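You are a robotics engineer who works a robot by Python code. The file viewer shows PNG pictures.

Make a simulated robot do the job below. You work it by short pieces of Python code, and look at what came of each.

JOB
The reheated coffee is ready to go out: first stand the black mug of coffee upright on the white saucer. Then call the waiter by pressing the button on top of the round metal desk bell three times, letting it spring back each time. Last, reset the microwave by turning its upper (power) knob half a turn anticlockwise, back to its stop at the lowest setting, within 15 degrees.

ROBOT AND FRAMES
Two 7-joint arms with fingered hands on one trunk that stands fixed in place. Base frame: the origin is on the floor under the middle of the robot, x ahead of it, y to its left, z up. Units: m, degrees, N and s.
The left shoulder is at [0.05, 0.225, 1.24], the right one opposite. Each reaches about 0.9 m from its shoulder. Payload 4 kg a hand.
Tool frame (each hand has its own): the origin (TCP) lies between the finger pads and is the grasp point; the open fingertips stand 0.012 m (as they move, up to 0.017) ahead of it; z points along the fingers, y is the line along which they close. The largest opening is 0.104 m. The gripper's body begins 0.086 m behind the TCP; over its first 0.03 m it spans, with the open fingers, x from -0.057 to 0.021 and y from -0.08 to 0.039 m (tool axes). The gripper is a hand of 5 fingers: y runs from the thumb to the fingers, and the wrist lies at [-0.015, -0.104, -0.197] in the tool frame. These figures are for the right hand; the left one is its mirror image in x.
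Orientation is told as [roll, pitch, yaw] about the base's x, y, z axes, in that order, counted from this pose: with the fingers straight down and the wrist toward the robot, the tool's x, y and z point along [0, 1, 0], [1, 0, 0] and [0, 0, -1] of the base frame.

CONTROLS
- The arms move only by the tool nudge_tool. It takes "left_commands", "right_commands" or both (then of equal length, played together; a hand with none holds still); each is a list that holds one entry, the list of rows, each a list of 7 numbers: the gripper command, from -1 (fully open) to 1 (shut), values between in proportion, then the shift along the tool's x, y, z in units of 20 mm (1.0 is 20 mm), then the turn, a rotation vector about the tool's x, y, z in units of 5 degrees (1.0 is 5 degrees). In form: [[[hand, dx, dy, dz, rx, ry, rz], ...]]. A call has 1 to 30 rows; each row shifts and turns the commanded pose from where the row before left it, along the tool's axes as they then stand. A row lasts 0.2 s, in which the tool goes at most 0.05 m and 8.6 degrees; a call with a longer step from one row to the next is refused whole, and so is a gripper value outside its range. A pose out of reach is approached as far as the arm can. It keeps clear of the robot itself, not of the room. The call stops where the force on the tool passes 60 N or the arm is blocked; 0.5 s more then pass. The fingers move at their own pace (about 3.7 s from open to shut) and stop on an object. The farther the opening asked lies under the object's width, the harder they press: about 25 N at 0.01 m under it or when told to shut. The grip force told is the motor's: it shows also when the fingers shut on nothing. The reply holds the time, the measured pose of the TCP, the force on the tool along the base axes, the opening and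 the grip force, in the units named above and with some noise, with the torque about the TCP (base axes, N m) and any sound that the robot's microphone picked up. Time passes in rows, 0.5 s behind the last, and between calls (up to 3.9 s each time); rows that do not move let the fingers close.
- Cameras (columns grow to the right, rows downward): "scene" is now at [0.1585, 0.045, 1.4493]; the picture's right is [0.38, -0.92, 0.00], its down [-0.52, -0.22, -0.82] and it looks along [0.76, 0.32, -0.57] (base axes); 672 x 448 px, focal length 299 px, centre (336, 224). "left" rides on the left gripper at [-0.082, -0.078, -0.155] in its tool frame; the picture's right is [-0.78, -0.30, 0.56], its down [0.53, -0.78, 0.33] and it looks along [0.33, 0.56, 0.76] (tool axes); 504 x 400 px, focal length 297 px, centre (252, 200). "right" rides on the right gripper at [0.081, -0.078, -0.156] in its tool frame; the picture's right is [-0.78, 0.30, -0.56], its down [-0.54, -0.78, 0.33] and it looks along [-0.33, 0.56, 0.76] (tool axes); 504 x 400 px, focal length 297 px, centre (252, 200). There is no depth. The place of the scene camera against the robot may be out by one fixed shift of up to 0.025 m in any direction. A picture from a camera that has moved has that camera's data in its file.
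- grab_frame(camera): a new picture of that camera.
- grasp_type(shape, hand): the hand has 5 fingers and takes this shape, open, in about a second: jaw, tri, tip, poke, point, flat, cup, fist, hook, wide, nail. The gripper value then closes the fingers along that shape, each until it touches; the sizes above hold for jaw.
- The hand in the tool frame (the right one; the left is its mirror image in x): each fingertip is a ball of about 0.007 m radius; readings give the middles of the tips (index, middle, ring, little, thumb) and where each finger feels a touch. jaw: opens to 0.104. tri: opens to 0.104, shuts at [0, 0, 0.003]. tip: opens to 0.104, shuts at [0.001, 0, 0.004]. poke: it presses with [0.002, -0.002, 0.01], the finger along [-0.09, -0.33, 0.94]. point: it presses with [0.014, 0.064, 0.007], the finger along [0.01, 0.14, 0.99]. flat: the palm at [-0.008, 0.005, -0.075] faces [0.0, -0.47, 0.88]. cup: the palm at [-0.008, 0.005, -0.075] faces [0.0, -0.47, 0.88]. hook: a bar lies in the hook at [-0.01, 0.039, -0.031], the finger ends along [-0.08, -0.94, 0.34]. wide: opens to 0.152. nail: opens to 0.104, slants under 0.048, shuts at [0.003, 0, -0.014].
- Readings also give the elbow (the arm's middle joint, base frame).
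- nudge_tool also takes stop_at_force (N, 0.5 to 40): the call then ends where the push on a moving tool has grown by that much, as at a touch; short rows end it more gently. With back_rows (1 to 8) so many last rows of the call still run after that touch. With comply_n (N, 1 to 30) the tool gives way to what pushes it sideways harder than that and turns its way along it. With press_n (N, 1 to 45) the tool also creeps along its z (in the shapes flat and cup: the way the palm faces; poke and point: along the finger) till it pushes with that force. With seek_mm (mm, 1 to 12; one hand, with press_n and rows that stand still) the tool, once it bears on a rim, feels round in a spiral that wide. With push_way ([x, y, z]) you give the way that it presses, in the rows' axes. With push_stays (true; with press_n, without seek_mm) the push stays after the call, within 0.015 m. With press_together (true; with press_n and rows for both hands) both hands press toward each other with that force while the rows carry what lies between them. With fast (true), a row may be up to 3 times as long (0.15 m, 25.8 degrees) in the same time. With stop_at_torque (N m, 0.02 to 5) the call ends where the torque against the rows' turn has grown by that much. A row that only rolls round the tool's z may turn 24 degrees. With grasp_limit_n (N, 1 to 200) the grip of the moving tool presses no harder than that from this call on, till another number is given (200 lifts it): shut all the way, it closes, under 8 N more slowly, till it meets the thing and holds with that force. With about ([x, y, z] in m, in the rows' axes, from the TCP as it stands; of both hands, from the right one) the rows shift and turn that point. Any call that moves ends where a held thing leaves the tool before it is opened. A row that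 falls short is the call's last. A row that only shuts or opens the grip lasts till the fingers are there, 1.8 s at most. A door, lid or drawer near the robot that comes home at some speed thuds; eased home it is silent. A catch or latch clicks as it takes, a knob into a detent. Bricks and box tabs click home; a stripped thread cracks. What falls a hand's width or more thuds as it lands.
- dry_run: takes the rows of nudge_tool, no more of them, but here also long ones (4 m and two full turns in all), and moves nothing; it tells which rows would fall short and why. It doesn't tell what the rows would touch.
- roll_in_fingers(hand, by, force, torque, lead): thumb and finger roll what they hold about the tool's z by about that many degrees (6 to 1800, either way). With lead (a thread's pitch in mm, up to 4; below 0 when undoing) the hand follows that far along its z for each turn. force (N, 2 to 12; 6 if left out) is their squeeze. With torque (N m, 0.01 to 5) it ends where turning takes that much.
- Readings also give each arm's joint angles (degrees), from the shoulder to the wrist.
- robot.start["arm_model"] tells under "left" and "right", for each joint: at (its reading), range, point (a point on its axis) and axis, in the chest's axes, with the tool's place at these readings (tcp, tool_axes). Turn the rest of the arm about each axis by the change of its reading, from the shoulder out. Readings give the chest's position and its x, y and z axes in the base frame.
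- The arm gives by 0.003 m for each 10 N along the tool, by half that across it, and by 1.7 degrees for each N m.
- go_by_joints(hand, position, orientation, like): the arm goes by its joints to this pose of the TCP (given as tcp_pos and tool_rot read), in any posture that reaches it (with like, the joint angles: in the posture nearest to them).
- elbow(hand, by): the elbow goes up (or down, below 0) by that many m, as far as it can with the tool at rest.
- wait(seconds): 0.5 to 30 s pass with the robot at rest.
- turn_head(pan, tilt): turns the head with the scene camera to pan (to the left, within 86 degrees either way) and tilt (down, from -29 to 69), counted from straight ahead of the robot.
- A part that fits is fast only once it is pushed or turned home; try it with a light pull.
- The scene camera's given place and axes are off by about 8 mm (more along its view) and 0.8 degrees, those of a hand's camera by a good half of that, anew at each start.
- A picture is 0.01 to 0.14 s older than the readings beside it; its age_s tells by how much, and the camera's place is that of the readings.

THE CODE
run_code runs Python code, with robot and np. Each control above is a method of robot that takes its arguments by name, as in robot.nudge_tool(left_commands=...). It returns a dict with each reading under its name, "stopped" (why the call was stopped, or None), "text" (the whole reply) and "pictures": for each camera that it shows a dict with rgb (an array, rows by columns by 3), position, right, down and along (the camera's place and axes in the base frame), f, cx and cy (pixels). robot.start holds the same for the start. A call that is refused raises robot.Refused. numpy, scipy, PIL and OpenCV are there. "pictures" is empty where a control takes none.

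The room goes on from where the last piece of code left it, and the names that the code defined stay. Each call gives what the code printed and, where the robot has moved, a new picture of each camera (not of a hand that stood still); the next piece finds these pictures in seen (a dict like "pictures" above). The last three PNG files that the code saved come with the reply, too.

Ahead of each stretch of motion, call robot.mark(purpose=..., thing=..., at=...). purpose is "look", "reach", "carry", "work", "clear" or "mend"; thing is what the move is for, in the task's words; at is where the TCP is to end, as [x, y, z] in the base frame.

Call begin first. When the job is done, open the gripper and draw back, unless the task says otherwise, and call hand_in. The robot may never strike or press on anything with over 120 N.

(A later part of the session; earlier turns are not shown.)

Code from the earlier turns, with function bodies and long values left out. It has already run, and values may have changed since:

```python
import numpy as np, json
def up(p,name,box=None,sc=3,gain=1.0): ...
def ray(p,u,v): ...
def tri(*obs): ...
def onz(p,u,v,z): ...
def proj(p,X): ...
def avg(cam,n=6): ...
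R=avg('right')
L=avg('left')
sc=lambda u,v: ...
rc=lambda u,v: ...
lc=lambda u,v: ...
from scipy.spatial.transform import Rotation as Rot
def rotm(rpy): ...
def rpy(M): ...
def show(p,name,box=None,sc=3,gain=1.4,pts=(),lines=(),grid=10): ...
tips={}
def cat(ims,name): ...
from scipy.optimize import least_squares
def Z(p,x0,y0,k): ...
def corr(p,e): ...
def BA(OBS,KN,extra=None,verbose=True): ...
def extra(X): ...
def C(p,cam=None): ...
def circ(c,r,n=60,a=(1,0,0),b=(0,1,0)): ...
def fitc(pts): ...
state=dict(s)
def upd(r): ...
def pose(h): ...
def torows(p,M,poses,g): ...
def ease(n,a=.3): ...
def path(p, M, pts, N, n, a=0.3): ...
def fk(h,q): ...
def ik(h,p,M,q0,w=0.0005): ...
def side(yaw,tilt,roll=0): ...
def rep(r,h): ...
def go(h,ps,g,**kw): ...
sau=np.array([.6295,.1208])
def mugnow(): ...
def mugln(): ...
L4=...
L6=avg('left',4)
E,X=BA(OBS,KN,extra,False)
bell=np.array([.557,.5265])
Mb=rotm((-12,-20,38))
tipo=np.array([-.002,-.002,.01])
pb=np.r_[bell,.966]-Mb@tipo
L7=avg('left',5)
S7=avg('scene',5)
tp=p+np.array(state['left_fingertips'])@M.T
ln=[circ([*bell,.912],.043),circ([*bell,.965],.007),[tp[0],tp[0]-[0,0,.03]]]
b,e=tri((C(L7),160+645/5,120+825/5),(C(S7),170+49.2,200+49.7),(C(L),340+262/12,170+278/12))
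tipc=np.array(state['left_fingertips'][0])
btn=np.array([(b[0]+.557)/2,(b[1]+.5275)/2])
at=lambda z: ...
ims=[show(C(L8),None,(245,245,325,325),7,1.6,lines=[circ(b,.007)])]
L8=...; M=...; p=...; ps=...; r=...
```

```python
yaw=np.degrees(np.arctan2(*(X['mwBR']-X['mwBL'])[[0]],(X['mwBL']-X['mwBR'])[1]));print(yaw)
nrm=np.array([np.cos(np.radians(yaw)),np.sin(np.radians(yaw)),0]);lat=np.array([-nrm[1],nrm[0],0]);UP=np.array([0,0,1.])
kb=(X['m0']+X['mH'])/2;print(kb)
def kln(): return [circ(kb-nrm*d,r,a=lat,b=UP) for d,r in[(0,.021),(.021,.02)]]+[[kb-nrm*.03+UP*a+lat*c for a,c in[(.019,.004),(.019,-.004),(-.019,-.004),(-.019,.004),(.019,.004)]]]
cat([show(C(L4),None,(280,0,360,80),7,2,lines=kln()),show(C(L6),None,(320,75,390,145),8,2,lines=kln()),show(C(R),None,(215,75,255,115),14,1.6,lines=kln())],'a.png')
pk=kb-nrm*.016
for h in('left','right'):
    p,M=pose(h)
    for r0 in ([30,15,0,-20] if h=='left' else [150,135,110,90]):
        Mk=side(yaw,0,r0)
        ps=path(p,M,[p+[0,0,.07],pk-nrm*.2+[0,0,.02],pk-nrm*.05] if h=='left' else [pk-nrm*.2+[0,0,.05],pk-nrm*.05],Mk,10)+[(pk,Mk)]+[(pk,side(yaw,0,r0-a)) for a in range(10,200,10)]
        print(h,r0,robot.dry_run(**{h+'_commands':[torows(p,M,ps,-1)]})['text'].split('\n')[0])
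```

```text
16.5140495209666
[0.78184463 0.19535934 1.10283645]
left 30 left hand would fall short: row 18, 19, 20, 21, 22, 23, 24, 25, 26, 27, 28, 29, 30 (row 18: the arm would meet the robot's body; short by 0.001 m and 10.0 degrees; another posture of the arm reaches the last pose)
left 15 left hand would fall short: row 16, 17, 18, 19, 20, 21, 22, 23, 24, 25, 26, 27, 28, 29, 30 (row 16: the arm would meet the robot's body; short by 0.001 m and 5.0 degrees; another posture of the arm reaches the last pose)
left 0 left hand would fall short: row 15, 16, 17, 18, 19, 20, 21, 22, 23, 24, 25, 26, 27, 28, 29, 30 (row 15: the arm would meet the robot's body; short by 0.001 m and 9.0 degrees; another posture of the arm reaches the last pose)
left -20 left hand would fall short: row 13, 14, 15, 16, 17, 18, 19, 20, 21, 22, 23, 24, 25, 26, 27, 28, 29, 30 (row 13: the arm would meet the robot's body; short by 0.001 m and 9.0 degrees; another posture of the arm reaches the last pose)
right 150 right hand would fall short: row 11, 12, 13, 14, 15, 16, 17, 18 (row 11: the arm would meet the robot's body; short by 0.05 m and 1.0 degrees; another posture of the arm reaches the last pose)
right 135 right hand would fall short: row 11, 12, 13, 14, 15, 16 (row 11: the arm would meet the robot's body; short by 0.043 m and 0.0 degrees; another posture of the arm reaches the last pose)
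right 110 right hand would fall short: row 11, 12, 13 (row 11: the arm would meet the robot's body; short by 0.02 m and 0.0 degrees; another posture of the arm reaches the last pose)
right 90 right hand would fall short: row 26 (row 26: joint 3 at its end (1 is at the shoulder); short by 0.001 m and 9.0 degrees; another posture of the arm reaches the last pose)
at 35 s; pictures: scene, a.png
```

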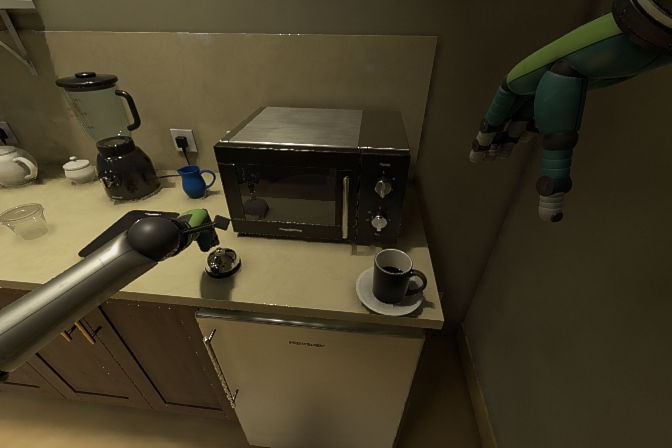

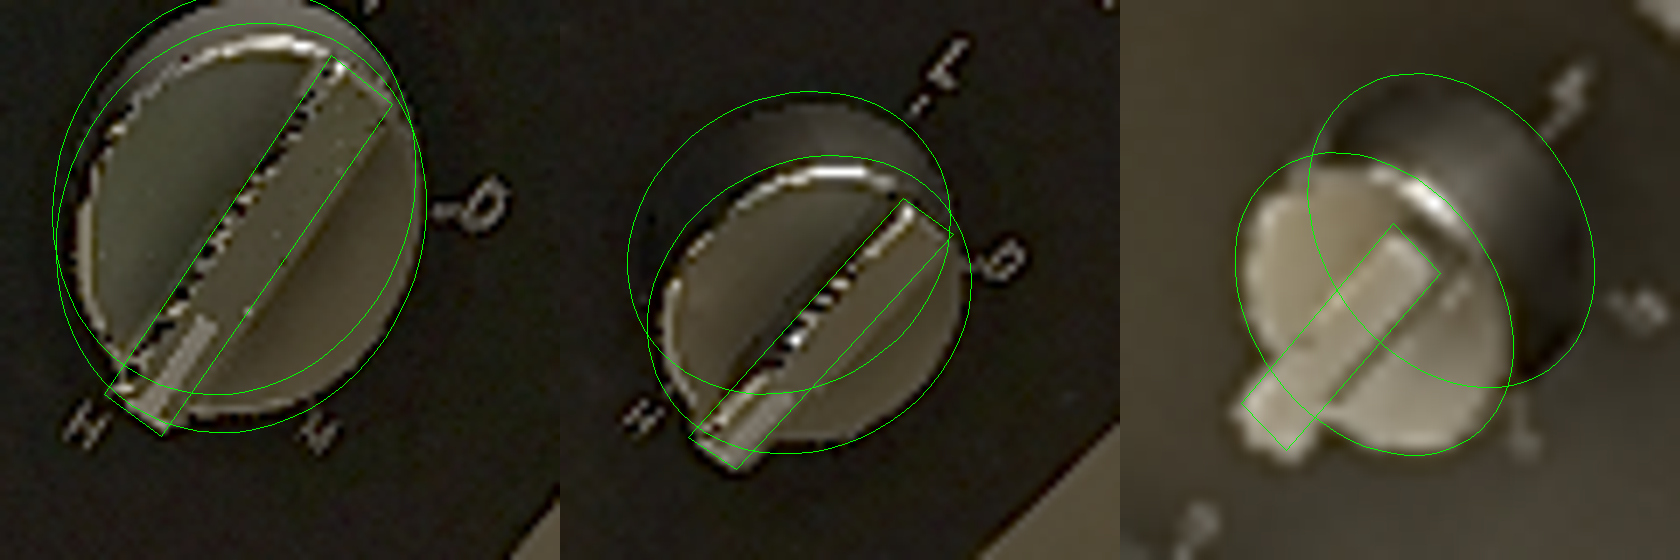

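```python
h='right';p,M=pose(h)
for r0 in [-10,-20,-30,-40]:
    Mk=side(yaw,0,r0);print('rot',Rot.from_matrix(M.T@Mk).magnitude()*57.3)
    ps=path(p,M,[pk-nrm*.18+[0,0,.04],pk-nrm*.05],Mk,10)+[(pk,Mk)]+[(pk,side(yaw,0,r0-a)) for a in range(10,200,10)]
    print(h,r0,robot.dry_run(**{h+'_commands':[torows(p,M,ps,-1)]})['text'].split('\n')[0])
    if r0==-20:
        q=np.array(state['right_joint angles'])
        for a,B in ps:
            q,e=ik(h,a,B,q);P=fk(h,q)[2];print(a.round(3),q.round(0),round(e,3),P[3].round(2),P[5].round(3),(a+B@[.081,-.078,-.156]).round(3))
```

```text
rot 119.54628185371199
right -10 right hand would fall short: row 16, 23, 24, 25, 26, 27, 28, 29, 30 (row 16: joint 3 at its end (1 is at the shoulder); short by 0.0 m and 9.0 degrees; no clear posture reaches the last pose from here; it does with the tool turned by [-3.0, 10.0, 28.0] degrees about the base axes)
rot 125.45561916520897
right -20 right hand would fall short: row 21, 22, 23, 24, 25, 26, 27, 28, 29, 30 (row 21: the arm would meet the robot's body; short by 0.001 m and 8.0 degrees; no clear posture reaches the last pose from here; it does with the tool turned by [-4.0, 14.0, 26.0] degrees about the base axes)
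[0.466 0.005 1.301] [117.  27. -77. 105.  89. -86.  52.] 0.0 [ 0.33 -0.37  1.39] [ 0.375 -0.054  1.496] [0.353 0.041 1.452]
[0.481 0.02  1.283] [116.  25. -79. 106.  83. -83.  48.] 0.0 [ 0.34 -0.35  1.39] [ 0.375 -0.036  1.473] [0.349 0.054 1.419]
[0.506 0.044 1.255] [115.  22. -84. 107.  72. -77.  41.] 0.0 [ 0.35 -0.34  1.38] [ 0.377 -0.009  1.43 ] [0.348 0.07  1.362]
[0.538 0.072 1.222] [112.  18. -90. 108.  59. -69.  33.] 0.0 [ 0.36 -0.32  1.37] [0.385 0.014 1.375] [0.359 0.078 1.292]
[0.572 0.099 1.19 ] [109.  15. -97. 106.  44. -60.  25.] 0.0 [ 0.37 -0.3   1.35] [0.402 0.03  1.318] [0.384 0.077 1.223]
[0.609 0.125 1.161] [ 105.   13. -103.  101.   30.  -50.   18.] 0.0 [ 0.38 -0.28  1.33] [0.43  0.038 1.263] [0.425 0.069 1.16 ]
[0.65  0.149 1.134] [ 101.   10. -108.   93.   16.  -37.   11.] 0.0 [ 0.39 -0.27  1.3 ] [0.47  0.04  1.212] [0.483 0.057 1.106]
[0.687 0.165 1.115] [  96.    9. -109.   83.    3.  -25.    6.] 0.0 [ 0.4  -0.26  1.27] [0.514 0.036 1.176] [0.543 0.045 1.072]
[0.71  0.174 1.106] [  92.    7. -108.   75.   -6.  -16.    3.] 0.0 [ 0.4  -0.25  1.25] [0.545 0.033 1.158] [0.583 0.038 1.057]
[0.719 0.177 1.103] [  91.    7. -106.   72.   -9.  -13.    1.] 0.0 [ 0.4  -0.25  1.24] [0.556 0.031 1.153] [0.598 0.035 1.053]
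[0.767 0.191 1.103] [  88.   -0. -104.   55.  -10.   -3.    1.] 0.0 [ 0.4  -0.2   1.22] [0.604 0.046 1.153] [0.646 0.05  1.053]
[0.767 0.191 1.103] [  96.   -4. -118.   55.   -4.   -4.    3.] 0.0 [ 0.4  -0.18  1.27] [0.601 0.055 1.168] [0.648 0.043 1.072]
[0.767 0.191 1.103] [ 104.   -9. -132.   54.    1.   -3.    6.] 0.0 [ 0.39 -0.15  1.31] [0.597 0.067 1.182] [0.649 0.039 1.091]
[0.767 0.191 1.103] [ 109.  -16. -145.   53.   20.   -1.   -5.] 0.0 [ 0.37 -0.12  1.33] [0.593 0.081 1.193] [0.649 0.039 1.111]
[0.767 0.191 1.103] [ 105.  -13. -131.   52.   82.  -15.  -88.] 0.0 [ 0.38 -0.13  1.31] [0.589 0.097 1.201] [0.648 0.042 1.13 ]
[0.767 0.191 1.103] [ 106.  -15. -132.   50.   85.  -21.  -96.] 0.0 [ 0.37 -0.12  1.32] [0.584 0.114 1.206] [0.646 0.048 1.148]
[0.767 0.191 1.103] [ 106.  -18. -134.   48.   86.  -27. -103.] 0.0 [ 0.37 -0.1   1.32] [0.578 0.131 1.208] [0.643 0.057 1.166]
[0.767 0.191 1.103] [ 105.  -21. -134.   45.   84.  -34. -109.] 0.0 [ 0.36 -0.09  1.31] [0.573 0.149 1.207] [0.64  0.069 1.181]
[0.767 0.191 1.103] [ 100.  -21. -124.   41.   71.  -45. -117.] 0.0 [ 0.37 -0.08  1.28] [0.568 0.166 1.203] [0.636 0.083 1.194]
[0.767 0.191 1.103] [  91.  -21. -106.   37.   50.  -56. -128.] 0.0 [ 0.37 -0.08  1.24] [0.563 0.182 1.196] [0.631 0.099 1.204]
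[0.767 0.191 1.103] [  84.  -21.  -90.   37.   28.  -63. -138.] 0.035 [ 0.37 -0.08  1.21] [0.557 0.189 1.185] [0.626 0.117 1.211]
[0.767 0.191 1.103] [  82.  -21.  -90.   38.   21.  -65. -144.] 0.078 [ 0.37 -0.08  1.2 ] [0.552 0.192 1.172] [0.62  0.135 1.215]
[0.767 0.191 1.103] [  81.  -21.  -90.   39.   15.  -67. -149.] 0.114 [ 0.37 -0.08  1.19] [0.547 0.194 1.158] [0.615 0.154 1.215]
[0.767 0.191 1.103] [  79.  -21.  -90.   39.    7.  -69. -155.] 0.145 [ 0.36 -0.08  1.18] [0.543 0.195 1.144] [0.609 0.172 1.212]
[0.767 0.191 1.103] [  77.  -21.  -90.   39.    0.  -70. -161.] 0.168 [ 0.36 -0.08  1.17] [0.54  0.194 1.128] [0.604 0.19  1.206]
[0.767 0.191 1.103] [  75.  -21.  -90.   38.   -7.  -70. -167.] 0.184 [ 0.36 -0.08  1.16] [0.539 0.193 1.113] [0.599 0.207 1.196]
[0.767 0.191 1.103] [  75.  -21.  -94.   38.  -11.  -71. -170.] 0.195 [ 0.36 -0.08  1.16] [0.538 0.19  1.096] [0.595 0.221 1.184]
[0.767 0.191 1.103] [  77.  -21. -104.   37.  -11.  -71. -170.] 0.209 [ 0.36 -0.08  1.16] [0.539 0.183 1.077] [0.591 0.234 1.169]
[0.767 0.191 1.103] [  78.  -21. -113.   37.  -10.  -71. -170.] 0.228 [ 0.36 -0.08  1.17] [0.543 0.172 1.059] [0.588 0.243 1.152]
[0.767 0.191 1.103] [  80.  -21. -121.   36.  -11.  -71. -170.] 0.252 [ 0.36 -0.08  1.17] [0.548 0.159 1.043] [0.586 0.25  1.134]
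rot 131.65022245985622
right -30 right hand would fall short: row 20, 21, 22, 23, 24, 25, 26, 27, 28, 29, 30 (row 20: the arm would meet the robot's body; short by 0.0 m and 9.0 degrees; no clear posture reaches the last pose from here; it does with the tool turned by [-5.0, 18.0, 23.0] degrees about the base axes)
rot 138.08064856624475
right -40 right hand would fall short: row 20, 21, 22, 23, 24, 25, 26, 27, 28, 29, 30 (row 20: the arm would meet the robot's body; short by 0.001 m and 13.0 degrees; no clear posture reaches the last pose from here; it does with the tool turned by [-7.0, 22.0, 19.0] degrees about the base axes)
at 35 s; pictures: scene
```

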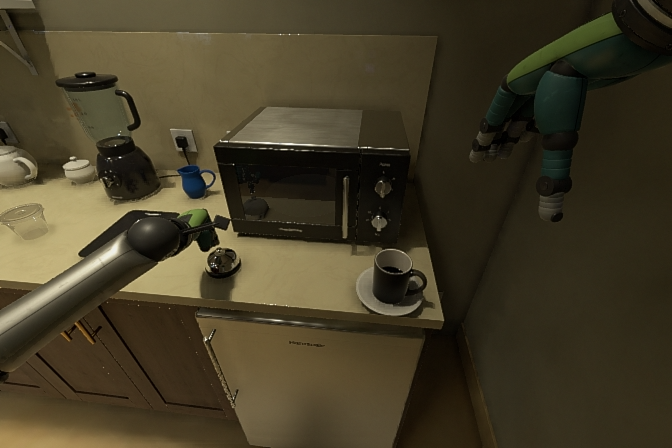

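```python
h='left';p,M=pose(h);pR,MR=pose('right')
def dr(**k): return robot.dry_run(**k)['text'].split('\n')[0]
r0=0;Mk=side(yaw,0,r0)
ps=path(p,M,[p+[0,0,.07],pk-nrm*.2+[0,0,.02],pk-nrm*.05],Mk,10)+[(pk,Mk)]+[(pk,side(yaw,0,r0-a)) for a in range(10,200,10)]
psR=path(pR,MR,[[.35,-.25,1.31]],MR,5);psR+=[psR[-1]]*25
print('right away:',robot.dry_run(left_commands=[torows(p,M,ps,-1)],right_commands=[torows(pR,MR,psR,-1)])['text'])
q=np.array(state['left_joint angles'])
def segd(x,a,b):
    t=np.clip((x-a)@(b-a)/((b-a)@(b-a)),0,1);return np.linalg.norm(x-a-t*(b-a))
for a,B in ps:
    q,e=ik(h,a,B,q);P=fk(h,q)[2];c=a+B@[-.081,-.078,-.156];print(a.round(3),q.round(0),round(e,3),P[3].round(2),P[5].round(3),c.round(3),round(segd(c,P[3],P[5]),3))
for r0 in range(-20,-200,-20):
    Mk=side(yaw,0,r0);ps=path(p,M,[p+[0,0,.07],pk-nrm*.2+[0,0,.02],pk-nrm*.05],Mk,10)+[(pk,Mk)]
    print(r0,dr(left_commands=[torows(p,M,ps,-1)]))
```

```text
right away: left hand would fall short: row 15, 16, 17, 18, 19, 20, 21, 22, 23, 24, 25, 26, 27, 28, 29, 30 (row 15: the arm would meet the robot's body; short by 0.001 m and 10.0 degrees; another posture of the arm reaches the last pose)
left fingertips at the last pose, as now bent (base frame): [[0.768, 0.192, 1.103], [0.719, 0.183, 1.114], [0.71, 0.186, 1.129], [0.702, 0.188, 1.14], [0.726, 0.182, 1.099]]
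right fingertips at the last pose, as now bent (base frame): [[0.399, -0.218, 1.307], [0.408, -0.233, 1.306], [0.416, -0.248, 1.31], [0.421, -0.262, 1.329], [0.298, -0.277, 1.308]]
[0.553 0.528 1.004] [ -0.  63.   4. 109.  23. -59.  65.] 0.0 [0.07 0.54 1.08] [0.388 0.469 1.143] [0.477 0.41  1.136] 0.108
[0.554 0.508 1.033] [  1.  60.   6. 114.  19. -63.  70.] 0.0 [0.07 0.53 1.07] [0.38  0.448 1.161] [0.473 0.393 1.164] 0.108
[0.557 0.456 1.062] [  6.  52.   3. 121.   9. -72.  79.] 0.0 [0.09 0.5  1.03] [0.372 0.389 1.169] [0.467 0.344 1.19 ] 0.108
[0.561 0.387 1.082] [ 12.  40.  -5. 128.  -9. -80.  88.] 0.0 [0.13 0.45 0.98] [0.367 0.309 1.162] [0.461 0.278 1.205] 0.108
[0.565 0.317 1.095] [ 17.  27. -16. 129. -30. -86.  98.] 0.0 [0.16 0.38 0.94] [0.368 0.224 1.149] [0.456 0.208 1.21 ] 0.108
[0.578 0.247 1.105] [ 21.  15. -27. 123. -49. -89. 110.] 0.0 [0.19 0.31 0.93] [0.385 0.137 1.135] [0.461 0.137 1.211] 0.108
[0.616 0.187 1.111] [ 27.   5. -34. 108. -63. -90. 126.] 0.0 [0.23 0.24 0.94] [0.432 0.059 1.119] [0.493 0.075 1.207] 0.108
[0.672 0.169 1.108] [ 35.  -1. -33.  90. -68. -89. 144.] 0.0 [0.26 0.21 0.96] [0.5   0.025 1.103] [0.546 0.053 1.196] 0.108
[0.707 0.174 1.104] [ 40.  -3. -32.  78. -70. -88. 155.] 0.0 [0.29 0.19 0.98] [0.545 0.02  1.091] [0.58  0.055 1.187] 0.108
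[0.719 0.177 1.103] [ 41.  -4. -32.  73. -70. -87. 159.] 0.0 [0.29 0.19 0.99] [0.559 0.02  1.088] [0.591 0.057 1.184] 0.108
[0.767 0.191 1.103] [ 48.  -5. -30.  60. -69. -83. 165.] 0.0 [0.32 0.19 1.02] [0.607 0.035 1.088] [0.639 0.072 1.184] 0.108
[0.767 0.191 1.103] [ 48.  -6. -26.  62. -65. -83. 169.] 0.0 [0.32 0.18 1.02] [0.607 0.034 1.106] [0.635 0.086 1.196] 0.108
[0.767 0.191 1.103] [ 46. -15. -11.  64. -73. -76. 170.] 0.0 [0.31 0.13 1.02] [0.607 0.036 1.124] [0.63  0.103 1.206] 0.108
[0.767 0.191 1.103] [ 46. -21.  -1.  66. -75. -71. 170.] 0.016 [0.3  0.1  1.03] [0.604 0.043 1.144] [0.625 0.121 1.212] 0.105
[0.767 0.191 1.103] [ 46. -21.   1.  70. -66. -72. 170.] 0.049 [0.3  0.1  1.03] [0.599 0.056 1.163] [0.619 0.139 1.215] 0.1
[0.767 0.191 1.103] [ 46. -21.   2.  74. -58. -72. 170.] 0.083 [0.3  0.1  1.03] [0.593 0.072 1.18 ] [0.614 0.158 1.215] 0.095
[0.767 0.191 1.103] [ 46. -21.   5.  78. -49. -73. 170.] 0.119 [0.3  0.1  1.03] [0.587 0.092 1.193] [0.608 0.176 1.211] 0.089
[0.767 0.191 1.103] [ 46. -21.   7.  81. -41. -73. 170.] 0.154 [0.3  0.1  1.03] [0.581 0.114 1.202] [0.603 0.194 1.204] 0.083
[0.767 0.191 1.103] [ 46. -21.  10.  84. -33. -73. 170.] 0.19 [0.3  0.1  1.03] [0.576 0.137 1.206] [0.598 0.21  1.194] 0.077
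[0.767 0.191 1.103] [ 46. -21.  14.  86. -24. -73. 170.] 0.226 [0.3  0.1  1.03] [0.571 0.161 1.206] [0.594 0.224 1.181] 0.071
[0.767 0.191 1.103] [ 46. -21.  18.  87. -15. -73. 170.] 0.26 [0.3  0.11 1.02] [0.566 0.185 1.201] [0.59  0.236 1.166] 0.066
[0.767 0.191 1.103] [ 45. -21.  21.  88.  -6. -72. 170.] 0.292 [0.3  0.11 1.02] [0.563 0.208 1.191] [0.588 0.245 1.148] 0.061
[0.767 0.191 1.103] [ 45. -21.  25.  89.   3. -71. 170.] 0.321 [0.3  0.11 1.02] [0.56  0.228 1.176] [0.586 0.251 1.13 ] 0.057
[0.767 0.191 1.103] [ 44. -21.  29.  88.  13. -69. 170.] 0.347 [0.29 0.11 1.01] [0.559 0.245 1.156] [0.585 0.254 1.111] 0.053
[0.767 0.191 1.103] [ 43. -21.  31.  87.  23. -66. 170.] 0.367 [0.29 0.11 1.01] [0.558 0.256 1.132] [0.585 0.254 1.091] 0.05
[0.767 0.191 1.103] [ 41. -21.  33.  86.  34. -61. 170.] 0.379 [0.28 0.11 1.  ] [0.557 0.26  1.106] [0.586 0.25  1.072] 0.046
[0.767 0.191 1.103] [ 39. -21.  33.  84.  45. -56. 170.] 0.384 [0.27 0.11 1.  ] [0.557 0.256 1.079] [0.588 0.243 1.053] 0.042
[0.767 0.191 1.103] [ 38. -21.  32.  82.  57. -50. 170.] 0.377 [0.26 0.11 0.99] [0.558 0.246 1.056] [0.591 0.234 1.037] 0.04
[0.767 0.191 1.103] [ 36. -21.  30.  80.  68. -44. 170.] 0.361 [0.26 0.11 0.98] [0.559 0.232 1.039] [0.595 0.221 1.022] 0.041
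[0.767 0.191 1.103] [ 35. -21.  28.  78.  79. -38. 170.] 0.335 [0.25 0.11 0.98] [0.56  0.218 1.027] [0.599 0.207 1.01 ] 0.044
-20 every row is in reach
-40 left hand would fall short: row 10, 11 (row 10: the arm would meet the robot's body; short by 0.005 m and 1.0 degrees; another posture of the arm reaches the last pose)
-60 left hand would fall short: row 9, 10, 11 (row 9: the arm would meet the robot's body; short by 0.019 m and 5.0 degrees; another posture of the arm reaches the last pose)
-80 left hand would fall short: row 8, 9, 10, 11 (row 8: the arm would meet the robot's body; short by 0.008 m and 2.0 degrees; another posture of the arm reaches the last pose)
-100 left hand would fall short: row 8, 9, 10, 11 (row 8: the arm would meet the robot's body; short by 0.03 m and 10.0 degrees; another posture of the arm reaches the last pose)
-120 every row is in reach
-140 every row is in reach
-160 every row is in reach
-180 every row is in reach
at 35 s; pictures: scene
```

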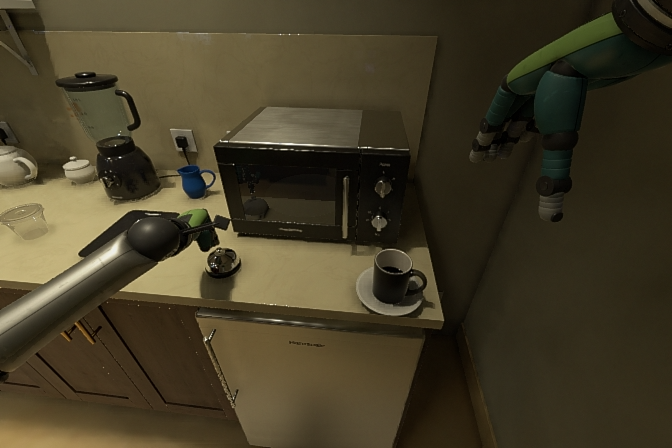

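```python
def ikE(h,p,M,q0,ez):
    def f(q):
        a,B,P=fk(h,q);return np.r_[(a-p)*10,Rot.from_matrix(M.T@B).as_rotvec(),(P[3][2]-ez)*.5]
    o=least_squares(f,q0);return o.x,np.linalg.norm(o.fun[:6])
for ez in(1.05,1.10,1.17,1.25):
    q=np.array([55,10,-60,60,-40,-90,190.]);print('elbow z',ez)
    for r0 in range(0,-200,-30):
        B=side(yaw,0,r0);q,e=ikE('left',pk,B,q,ez);P=fk('left',q)[2];c=pk+B@[-.081,-.078,-.156]
        print(' ',r0,q.round(0),round(e,3),P[3].round(2),round(segd(c,P[3],P[5]),3))
p,M=pose('left')
ps=[(p+[0,0,.08],M),(np.array([.58,.35,1.13]),side(-5,20,180)),(np.array([.62,.25,1.13]),side(-10,0,270)),(pk-nrm*.05,side(yaw,0,0)),(pk,side(yaw,0,0))]+[(pk,side(yaw,0,-a)) for a in range(10,200,10)]
print(dr(left_commands=[torows(p,M,ps,-1)]))
```

```text
elbow z 1.05
  0 [ 55.   4. -49.  60. -50. -93. 171.] 0.0 [0.34 0.23 1.05] 0.108
  -30 [ 55.   2. -39.  66. -38. -92. 186.] 0.0 [0.34 0.22 1.05] 0.107
  -60 [ 54.   4. -34.  73. -21. -91. 202.] 0.0 [0.34 0.24 1.05] 0.103
  -90 [ 54.  11. -33.  81.  -1. -84. 223.] 0.0 [0.34 0.28 1.05] 0.093
  -120 [ 52.  21. -35.  87.  17. -68. 246.] 0.0 [0.32 0.34 1.05] 0.091
  -150 [ 50.  29. -39.  90.  25. -45. 272.] 0.0 [0.3  0.39 1.05] 0.104
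  -180 [ 47.  35. -45.  89.   5. -21. 318.] 0.0 [0.28 0.41 1.05] 0.108
elbow z 1.1
  0 [  65.    9.  -71.   60.  -28. -100.  180.] 0.0 [0.37 0.26 1.1 ] 0.108
  -30 [ 65.  10. -62.  66. -16. -99. 198.] 0.0 [0.37 0.27 1.1 ] 0.103
  -60 [ 64.  14. -55.  73.  -2. -94. 216.] 0.0 [0.36 0.29 1.1 ] 0.093
  -90 [ 63.  21. -52.  81.  13. -82. 237.] 0.0 [0.35 0.33 1.1 ] 0.084
  -120 [ 61.  29. -52.  87.  24. -64. 259.] 0.0 [0.33 0.38 1.1 ] 0.091
  -150 [ 59.  37. -56.  90.  24. -40. 287.] 0.0 [0.3  0.42 1.1 ] 0.106
  -180 [ 58.  41. -62.  89. -12. -22. 348.] 0.0 [0.29 0.44 1.1 ] 0.108
elbow z 1.17
  0 [  79.   11.  -98.   60.   -1. -104.  195.] 0.0 [0.39 0.27 1.17] 0.104
  -30 [  78.   14.  -87.   66.    8. -100.  212.] 0.0 [0.39 0.29 1.17] 0.094
  -60 [ 77.  19. -78.  73.  18. -92. 231.] 0.0 [0.38 0.32 1.17] 0.082
  -90 [ 76.  27. -74.  81.  27. -77. 251.] 0.0 [0.36 0.37 1.17] 0.08
  -120 [ 75.  35. -75.  87.  31. -57. 273.] 0.0 [0.34 0.41 1.17] 0.096
  -150 [ 74.  42. -79.  90.  21. -35. 308.] 0.0 [0.32 0.44 1.17] 0.108
  -180 [ 75.  44. -88.  89. -28. -26. 379.] 0.0 [0.31 0.45 1.17] 0.108
elbow z 1.25
  0 [  94.    4. -129.   60.   31. -100.  211.] 0.0 [0.4  0.24 1.25] 0.096
  -30 [  93.   11. -114.   66.   33.  -94.  227.] 0.0 [0.4  0.27 1.25] 0.085
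  -60 [  93.   19. -104.   73.   37.  -85.  244.] 0.0 [0.39 0.32 1.25] 0.077
  -90 [ 92.  28. -99.  81.  40. -69. 264.] 0.0 [0.37 0.37 1.25] 0.084
  -120 [  93.   36. -100.   87.   37.  -49.  289.] 0.0 [0.35 0.41 1.25] 0.102
  -150 [  93.   41. -107.   90.   12.  -31.  334.] 0.0 [0.33 0.44 1.25] 0.108
  -180 [  94.   41. -116.   89.  -36.  -35.  405.] 0.0 [0.33 0.44 1.25] 0.108
every row is in reach
at 35 s; pictures: scene
```

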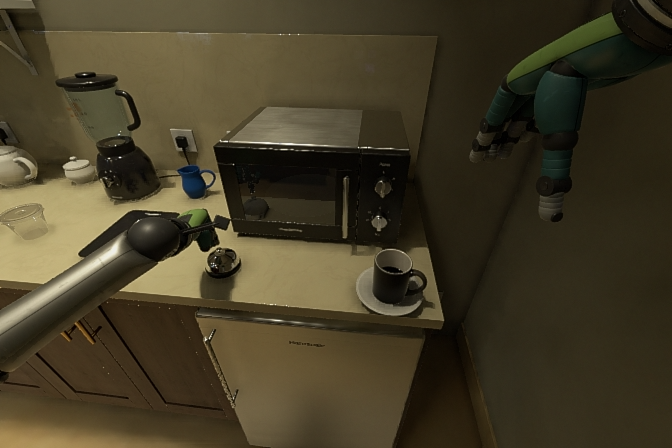

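```python
r0=-3;Mk=side(yaw,0,r0)
kc_t=np.array([.002,-.001,0])           # knob axis in the tool frame
kc=kb-nrm*.0155
pk=kc-Mk@kc_t;prek=pk-nrm*.045
qe,e=ikE('left',prek,Mk,np.array([79,11,-98,60,-1,-104,-165.]),1.19);print(qe.round(0),e)
q0=np.array(state['left_joint angles']);p,M=pose('left')
from scipy.interpolate import BSpline
N=300;U=np.linspace(0,1,N)
Ms_=[Rot.from_matrix(fk('left',q0+(qe-q0)*u)[1]).as_matrix() for u in U];Ms_[0]=M;Ms_[-1]=Mk
Pj=np.array([fk('left',q0+(qe-q0)*u)[0] for u in U])
c=np.array([p,p+[-.005,-.03,.075],[.585,.34,1.09],prek-nrm*.075+[0,0,.005],prek]);Ps=BSpline(np.r_[0,0,np.linspace(0,1,4),1,1],c,2)(U)
ang=np.r_[0,np.cumsum([Rot.from_matrix(a.T@b_).magnitude()*57.3 for a,b_ in zip(Ms_,Ms_[1:])])];print(ang[-1])
def seg(a0,a1,n,a):
    out=[]
    for x in ease(n,a):
        i=int(round(np.interp(a0+(a1-a0)*x,ang,np.arange(N))));out.append((Ps[i],Ms_[i]))
    return out
A1=seg(0,ang[-1]*.33,13,.17);A2=seg(ang[-1]*.33,ang[-1],25,.14)
def cyl(x,c,r,z0,z1): return np.hypot(max(np.linalg.norm(x[:2]-c)-r,0),max(x[2]-z1,z0-x[2],0))
def spheres(a,B,op=.065):
    w=op/2+.007
    T=[((-.006,w,.003),.008),((.011,w,.004),.008),((.028,w,0),.008),((.043,w,-.015),.008),((0,-w,.002),.01),((0,-.045,-.052),.013),((0,-.045,-.09),.022),((-.008,.038,-.036),.01),((.046,.035,-.045),.01),((.045,.015,-.08),.015),((-.008,.025,-.075),.015),((.035,-.03,-.11),.025),((.015,-.07,-.155),.04),((.015,-.104,-.197),.052),((-.086,-.084,-.164),.028)]
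    return [(a+B@np.array(t),r) for t,r in T]
def clear(a,B,op=.065):
    sp=spheres(a,B,op);o={}
    o['mug']=min(cyl(x,sau,.041,.91,1.012)-r for x,r in sp);o['bell']=min(cyl(x,bell,.03,.91,.969)-r for x,r in sp)
    o['face']=min((kb-x)@nrm-r for x,r in sp);o['dh']=min(cyl(x,np.array([.713,.262]),.009,.95,1.145)-r for x,r in sp)
    o['lowk']=min(segd(x,X['knobL'],X['knobL']+nrm*.02)-.02-r for x,r in sp)
    o['R']=min(np.linalg.norm(x-t)-r-.012 for x,r in sp for t in tips['right']);o['ctr']=min(x[2]-r-.91 for x,r in sp)
    return {k:round(float(v),3) for k,v in o.items()}
turn=[(kc-side(yaw,0,r0-a)@kc_t,side(yaw,0,r0-a)) for a in np.linspace(0,188,13)]
for a,B in (A1+A2)[1::3]+turn:print(a.round(3),clear(a,B))
rows=np.array(torows(p,M,A1+A2,-1));print(np.linalg.norm(rows[:,4:],axis=1).max()*5)
print(dr(left_commands=[torows(p,M,(A1+A2)[1::3]+turn,-1)]))
print(dr(left_commands=[torows(p,M,(A1+A2)[:30],-1)]))
```

```text
[  82.   13. -103.   73.    6. -112. -159.] 7.93766192389558e-14
275.7762008828
[0.552 0.523 1.006] {'mug': 0.27, 'bell': 0.016, 'face': 0.081, 'dh': 0.231, 'lowk': 0.325, 'R': 0.355, 'ctr': 0.072}
[0.553 0.495 1.044] {'mug': 0.249, 'bell': 0.062, 'face': 0.087, 'dh': 0.213, 'lowk': 0.312, 'R': 0.307, 'ctr': 0.115}
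[0.558 0.461 1.066] {'mug': 0.234, 'bell': 0.096, 'face': 0.082, 'dh': 0.177, 'lowk': 0.277, 'R': 0.272, 'ctr': 0.141}
[0.566 0.421 1.078] {'mug': 0.211, 'bell': 0.125, 'face': 0.081, 'dh': 0.135, 'lowk': 0.232, 'R': 0.236, 'ctr': 0.142}
[0.57  0.406 1.08 ] {'mug': 0.192, 'bell': 0.136, 'face': 0.083, 'dh': 0.125, 'lowk': 0.22, 'R': 0.216, 'ctr': 0.141}
[0.578 0.373 1.085] {'mug': 0.155, 'bell': 0.162, 'face': 0.088, 'dh': 0.09, 'lowk': 0.193, 'R': 0.171, 'ctr': 0.139}
[0.591 0.329 1.091] {'mug': 0.117, 'bell': 0.197, 'face': 0.101, 'dh': 0.063, 'lowk': 0.149, 'R': 0.114, 'ctr': 0.137}
[0.606 0.284 1.096] {'mug': 0.078, 'bell': 0.232, 'face': 0.115, 'dh': 0.06, 'lowk': 0.119, 'R': 0.066, 'ctr': 0.138}
[0.623 0.237 1.101] {'mug': 0.044, 'bell': 0.267, 'face': 0.123, 'dh': 0.069, 'lowk': 0.105, 'R': 0.042, 'ctr': 0.141}
[0.645 0.2   1.105] {'mug': 0.03, 'bell': 0.295, 'face': 0.114, 'dh': 0.069, 'lowk': 0.094, 'R': 0.055, 'ctr': 0.132}
[0.673 0.18  1.106] {'mug': 0.025, 'bell': 0.315, 'face': 0.095, 'dh': 0.052, 'lowk': 0.077, 'R': 0.073, 'ctr': 0.127}
[0.707 0.176 1.106] {'mug': 0.031, 'bell': 0.325, 'face': 0.065, 'dh': 0.033, 'lowk': 0.062, 'R': 0.078, 'ctr': 0.132}
[0.724 0.179 1.105] {'mug': 0.033, 'bell': 0.32, 'face': 0.048, 'dh': 0.027, 'lowk': 0.057, 'R': 0.094, 'ctr': 0.133}
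[0.767 0.192 1.105] {'mug': 0.034, 'bell': 0.325, 'face': 0.003, 'dh': 0.025, 'lowk': 0.038, 'R': 0.124, 'ctr': 0.133}
[0.767 0.192 1.104] {'mug': 0.043, 'bell': 0.334, 'face': 0.003, 'dh': 0.025, 'lowk': 0.024, 'R': 0.119, 'ctr': 0.13}
[0.766 0.193 1.104] {'mug': 0.042, 'bell': 0.332, 'face': 0.003, 'dh': 0.027, 'lowk': 0.014, 'R': 0.113, 'ctr': 0.126}
[0.766 0.193 1.103] {'mug': 0.045, 'bell': 0.334, 'face': 0.003, 'dh': 0.032, 'lowk': 0.012, 'R': 0.095, 'ctr': 0.127}
[0.766 0.193 1.103] {'mug': 0.051, 'bell': 0.337, 'face': 0.003, 'dh': 0.039, 'lowk': 0.02, 'R': 0.085, 'ctr': 0.131}
[0.766 0.193 1.102] {'mug': 0.061, 'bell': 0.336, 'face': 0.003, 'dh': 0.049, 'lowk': 0.027, 'R': 0.083, 'ctr': 0.139}
[0.766 0.193 1.102] {'mug': 0.062, 'bell': 0.303, 'face': 0.003, 'dh': 0.057, 'lowk': 0.027, 'R': 0.093, 'ctr': 0.143}
[0.767 0.192 1.101] {'mug': 0.06, 'bell': 0.273, 'face': 0.003, 'dh': 0.046, 'lowk': 0.028, 'R': 0.111, 'ctr': 0.143}
[0.767 0.192 1.101] {'mug': 0.06, 'bell': 0.25, 'face': 0.003, 'dh': 0.036, 'lowk': 0.034, 'R': 0.134, 'ctr': 0.146}
[0.767 0.191 1.101] {'mug': 0.062, 'bell': 0.236, 'face': 0.003, 'dh': 0.029, 'lowk': 0.044, 'R': 0.159, 'ctr': 0.142}
[0.767 0.191 1.101] {'mug': 0.066, 'bell': 0.234, 'face': 0.003, 'dh': 0.024, 'lowk': 0.054, 'R': 0.184, 'ctr': 0.111}
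[0.767 0.19  1.101] {'mug': 0.05, 'bell': 0.244, 'face': 0.003, 'dh': 0.022, 'lowk': 0.066, 'R': 0.208, 'ctr': 0.084}
[0.767 0.19  1.101] {'mug': 0.025, 'bell': 0.239, 'face': 0.003, 'dh': 0.023, 'lowk': 0.065, 'R': 0.229, 'ctr': 0.063}
9.021502732675236
every row is in reach
every row is in reach
at 35 s; pictures: scene
```

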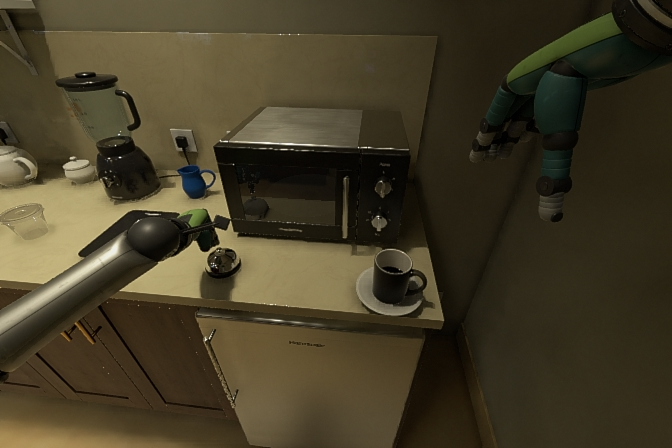

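```python
kc=kb-nrm*.0165;pk=kc-Mk@kc_t;prek=pk-nrm*.04
N=2000;U=np.linspace(0,1,N)
RJ=Rot.from_matrix([fk('left',q0+(qe-q0)*u)[1] for u in U]);d0=(Rot.from_matrix(M)*RJ[0].inv()).as_rotvec()
RJ=Rot.from_rotvec((1-U)[:,None]*d0)*RJ;Ms_=RJ.as_matrix()
c=np.array([p,p+[-.005,-.03,.075],[.58,.34,1.10],prek-nrm*.08+[0,0,.014],prek]);Ps=BSpline(np.r_[0,0,np.linspace(0,1,4),1,1],c,2)(U)
ang=np.r_[0,np.cumsum(np.degrees((RJ[:-1].inv()*RJ[1:]).magnitude()))]
A1=seg(0,ang[-1]*.32,13,.17);A2=seg(ang[-1]*.32,ang[-1],26,.13)
mx=np.linalg.norm(np.array(torows(p,M,A1+A2,-1))[:,4:],axis=1).max()*5;print(mx)
assert mx<8.55
robot.mark(purpose='reach',thing="microwave's upper (power) knob",at=pk.tolist())
r=go('left',A1,-1)
r=upd(robot.grasp_type(shape='jaw',hand='left'));rep(r,'left')
p,M=pose('left');turn=[(kc-side(yaw,0,r0-a)@kc_t,side(yaw,0,r0-a)) for a in np.linspace(0,188,13)]
print(dr(left_commands=[torows(p,M,A2[1::2]+turn,-1)]));print(dr(left_commands=[torows(p,M,A2+turn[:1],-1)]))
for a,B in A2[1::3]:print(a.round(3),clear(a,B,.08))
```

```text
8.404940333165513
t | 37.9 | stopped | None | tcp_pos=[0.5634, 0.4123, 1.0873] | tool_rot=[42.3, 20.5, -22.6] | wrist_force=[-1.0, -0.1, -1.3] | wrist_torque=[-0.02, -0.01, 0.03] | opening=0.0001 | gripper_force=0.0 | shape=poke | fingertips=[[-0.0033, -0.0002, 0.0025], [0.0089, -0.0044, -0.0468], [0.0244, -0.0059, -0.0544], [0.0373, -0.0094, -0.0614], [-0.0063, -0.0036, -0.0411]] | joint angles=[56.7, 53.9, -40.6, 106.6, 37.2, -100.1, -14.9] | elbow=[0.2399, 0.5008, 1.1343] | left joints allow a turn about the tool's z of=[150.0, -230.0]
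t | 38.8 | stopped | None | tcp_pos=[0.5634, 0.4124, 1.0873] | tool_rot=[42.3, 20.7, -22.4] | wrist_force=[-0.7, -0.3, 0.1] | wrist_torque=[-0.02, 0.05, -0.02] | opening=0.0938 | gripper_force=0.1 | shape=jaw | fingertips=[[-0.0053, 0.0538, 0.0046], [0.011, 0.0522, 0.0039], [0.0286, 0.053, 0.0019], [0.0428, 0.0471, -0.0153], [-0.0005, -0.0575, 0.0024]] | joint angles=[56.7, 53.9, -40.6, 106.6, 37.1, -100.2, -14.9] | elbow=[0.2386, 0.499, 1.1337]
every row is in reach
every row is in reach
[0.567 0.404 1.087] {'mug': 0.193, 'bell': 0.143, 'face': 0.081, 'dh': 0.126, 'lowk': 0.222, 'R': 0.212, 'ctr': 0.144}
[0.577 0.365 1.094] {'mug': 0.152, 'bell': 0.174, 'face': 0.091, 'dh': 0.084, 'lowk': 0.186, 'R': 0.158, 'ctr': 0.141}
[0.59  0.321 1.101] {'mug': 0.118, 'bell': 0.208, 'face': 0.106, 'dh': 0.06, 'lowk': 0.144, 'R': 0.102, 'ctr': 0.14}
[0.605 0.277 1.106] {'mug': 0.08, 'bell': 0.239, 'face': 0.12, 'dh': 0.065, 'lowk': 0.119, 'R': 0.056, 'ctr': 0.141}
[0.623 0.232 1.111] {'mug': 0.049, 'bell': 0.27, 'face': 0.126, 'dh': 0.071, 'lowk': 0.108, 'R': 0.033, 'ctr': 0.142}
[0.645 0.199 1.113] {'mug': 0.035, 'bell': 0.293, 'face': 0.113, 'dh': 0.069, 'lowk': 0.097, 'R': 0.049, 'ctr': 0.133}
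[0.674 0.18  1.112] {'mug': 0.031, 'bell': 0.31, 'face': 0.093, 'dh': 0.049, 'lowk': 0.079, 'R': 0.069, 'ctr': 0.131}
[0.71  0.177 1.108] {'mug': 0.033, 'bell': 0.319, 'face': 0.063, 'dh': 0.025, 'lowk': 0.063, 'R': 0.077, 'ctr': 0.134}
[0.727 0.18  1.105] {'mug': 0.033, 'bell': 0.314, 'face': 0.044, 'dh': 0.019, 'lowk': 0.058, 'R': 0.096, 'ctr': 0.133}
at 39 s; pictures: scene, left
```

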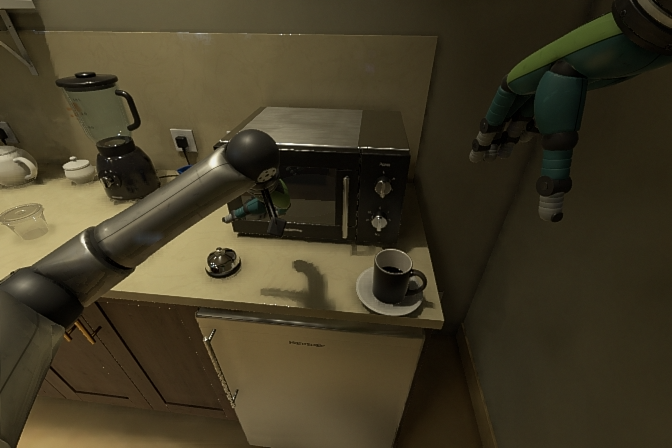

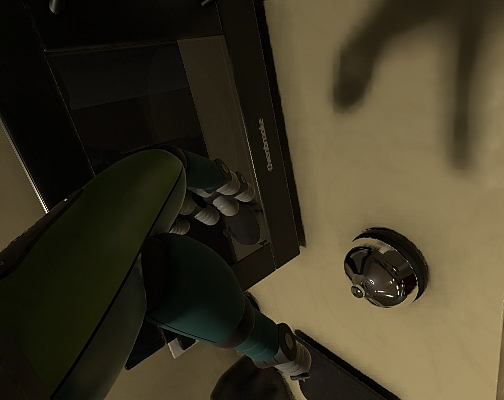

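```python
gop=lambda w:1-2*w/.104
r=go('left',A2,gop(.058))
L9=avg('left',6);L9['cam']='left';S9=avg('scene',4);S9['cam']='scene';R9=avg('right',4);R9['cam']='right'
def kln(): return [circ(kb-nrm*d,r,a=lat,b=UP) for d,r in[(0,.0195),(.021,.0183)]]
p,M=pose('left');tp=p+np.array(state['left_fingertips'])@M.T
show(C(L9),'a.png',(160,120,400,360),5,2.2,lines=kln(),pts=list(tp)+[X[k] for k in('m0','m1','mH','power','t0')])
show(C(R9),'b.png',None,2.5,1.6,lines=kln(),pts=tp)
print(dr(left_commands=[torows(p,M,turn,-1)]))
```

```text
t | 44.6 | stopped | None | tcp_pos=[0.7289, 0.1803, 1.1044] | tool_rot=[-89.9, 3.1, 106.4] | wrist_force=[0.7, -0.5, 0.2] | wrist_torque=[0.0, 0.0, 0.02] | opening=0.0577 | gripper_force=0.1 | shape=jaw | fingertips=[[-0.0062, 0.0361, 0.0035], [0.0108, 0.0364, 0.0036], [0.0278, 0.0371, -0.0001], [0.0432, 0.0395, -0.0119], [-0.0002, -0.0376, 0.0029]] | joint angles=[97.9, 5.5, -130.9, 71.8, 36.4, -104.7, -141.1] | elbow=[0.3992, 0.244, 1.2741] | left joints allow a turn about the tool's z of=[40.0, -230.0]
every row is in reach
at 45 s; pictures: scene, left, a.png, b.png
```

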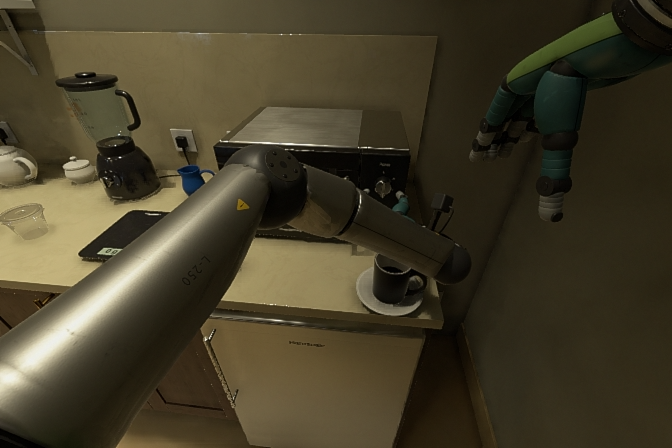

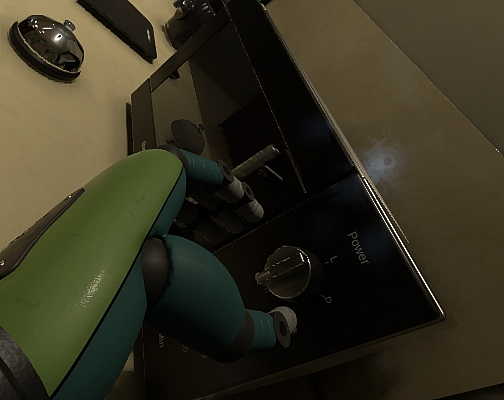

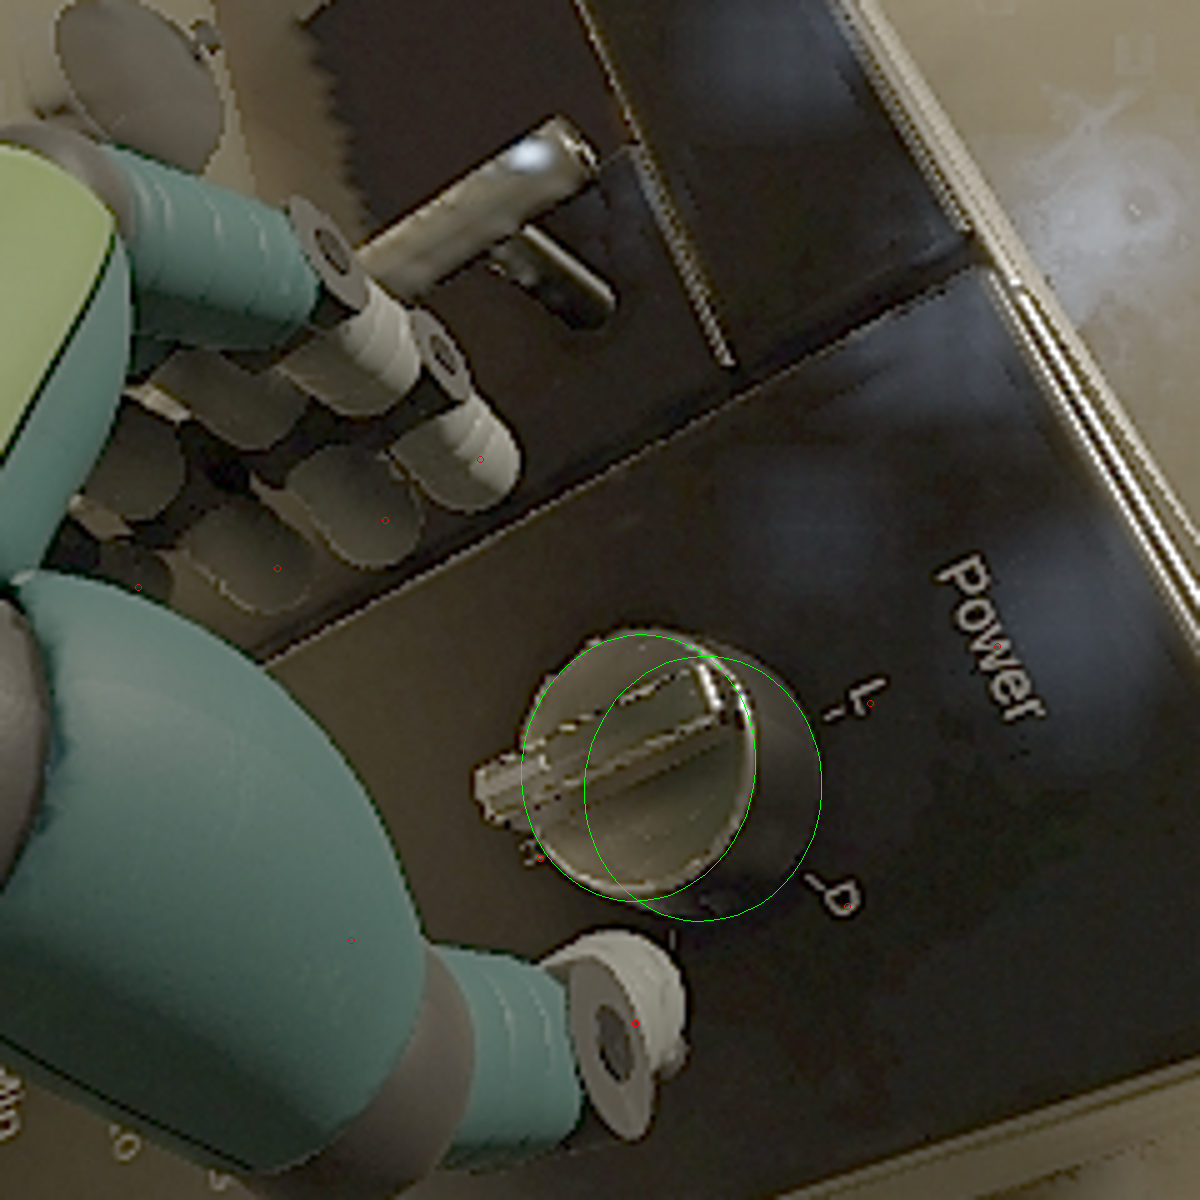

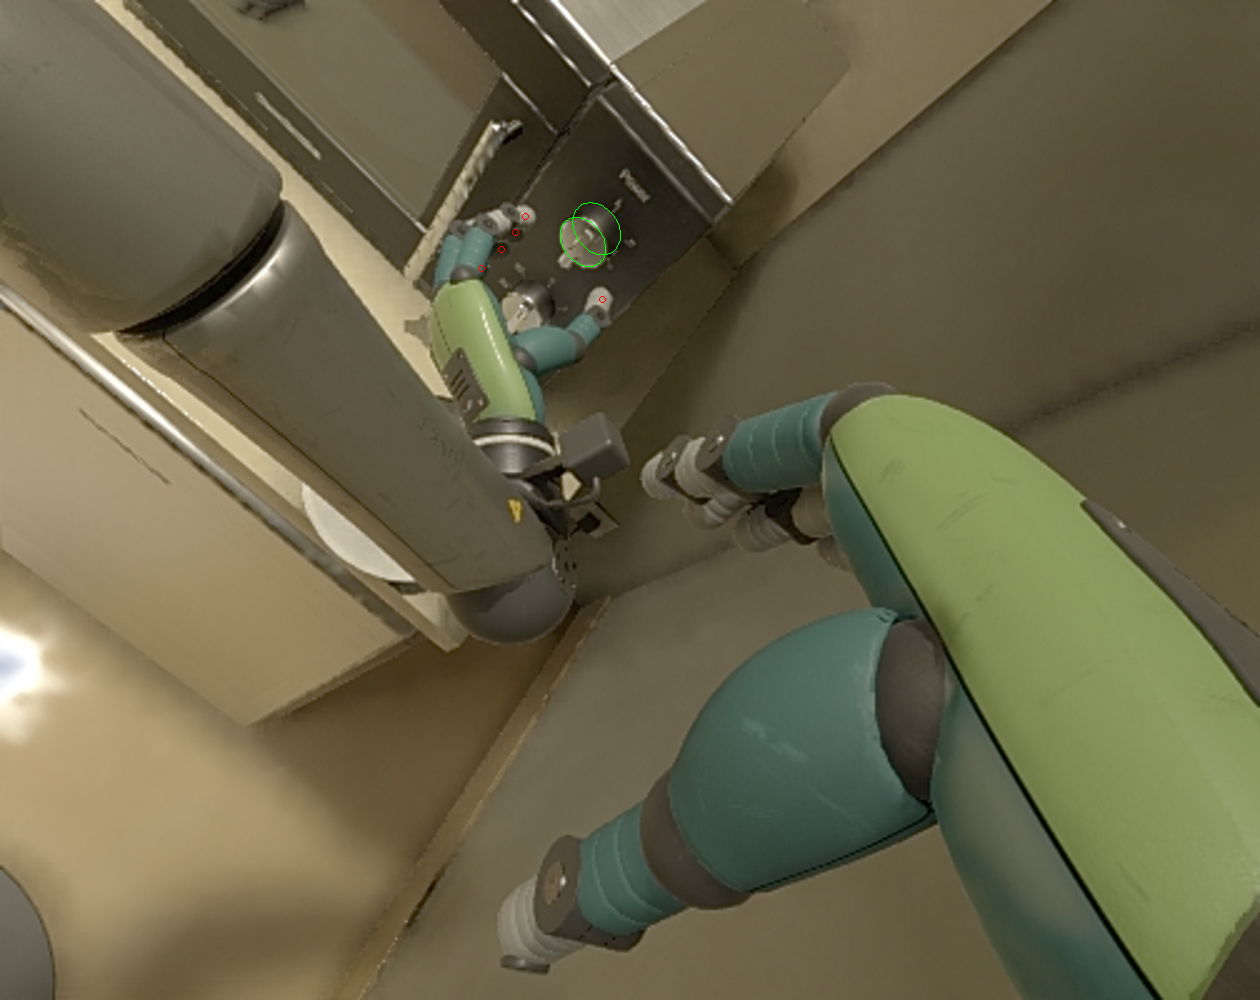

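```python
p,M=pose('left');r=go('left',path(p,M,[pk],Mk,7),gop(.058),stop_at_force=5)
if r['stopped'] is None:
    p,M=pose('left');r=go('left',[(p,M)]*3,1,grasp_limit_n=20)
L9=avg('left',5);L9['cam']='left';R9=avg('right',4);R9['cam']='right'
p,M=pose('left');tp=p+np.array(state['left_fingertips'])@M.T;print(M.T@(kb-p))
show(C(L9),'a.png',(160,120,400,360),5,2.2,lines=kln(),pts=list(tp))
show(C(R9),'b.png',(160,40,300,180),7,1.6,lines=kln(),pts=tp)
```

```text
t | 46.9 | stopped | None | tcp_pos=[0.7642, 0.1913, 1.1059] | tool_rot=[-89.9, 3.2, 106.4] | wrist_force=[0.0, -0.4, 1.4] | wrist_torque=[0.02, 0.01, 0.0] | opening=0.0577 | gripper_force=0.1 | shape=jaw | fingertips=[[-0.0062, 0.0361, 0.0035], [0.0108, 0.0364, 0.0036], [0.0278, 0.0371, -0.0001], [0.0432, 0.0395, -0.0119], [-0.0002, -0.0376, 0.0029]] | joint angles=[94.1, 5.4, -127.2, 62.0, 31.3, -99.7, -146.9] | elbow=[0.3989, 0.2437, 1.2545] | left joints allow a turn about the tool's z of=[40.0, -250.0]
t | 48.8 | stopped | None | tcp_pos=[0.7642, 0.1911, 1.1061] | tool_rot=[-89.8, 3.4, 106.3] | wrist_force=[0.7, -2.0, 0.7] | mean force=[0.06, -0.26, 0.01] | wrist_torque=[0.03, -0.01, 0.03] | opening=0.03 | gripper_force=14.2 | shape=jaw | fingertips=[[-0.0068, 0.0221, 0.004], [0.0111, 0.0213, 0.0033], [0.0276, 0.0162, -0.0003], [0.043, 0.0194, -0.0128], [-0.0002, -0.0234, 0.0035]] | touch=[[-0.0049, 0.0162, 0.0039], [0.0091, 0.0169, 0.0037], None, None, [0.0002, -0.0189, 0.0028]] | joint angles=[94.1, 5.3, -127.2, 62.0, 31.3, -99.7, -146.9] | elbow=[0.3989, 0.2437, 1.2545] | left joints allow a turn about the tool's z of=[40.0, -250.0]
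[ 0.00324575 -0.00066906  0.0181423 ]
at 49 s; pictures: scene, left, a.png, b.png
```

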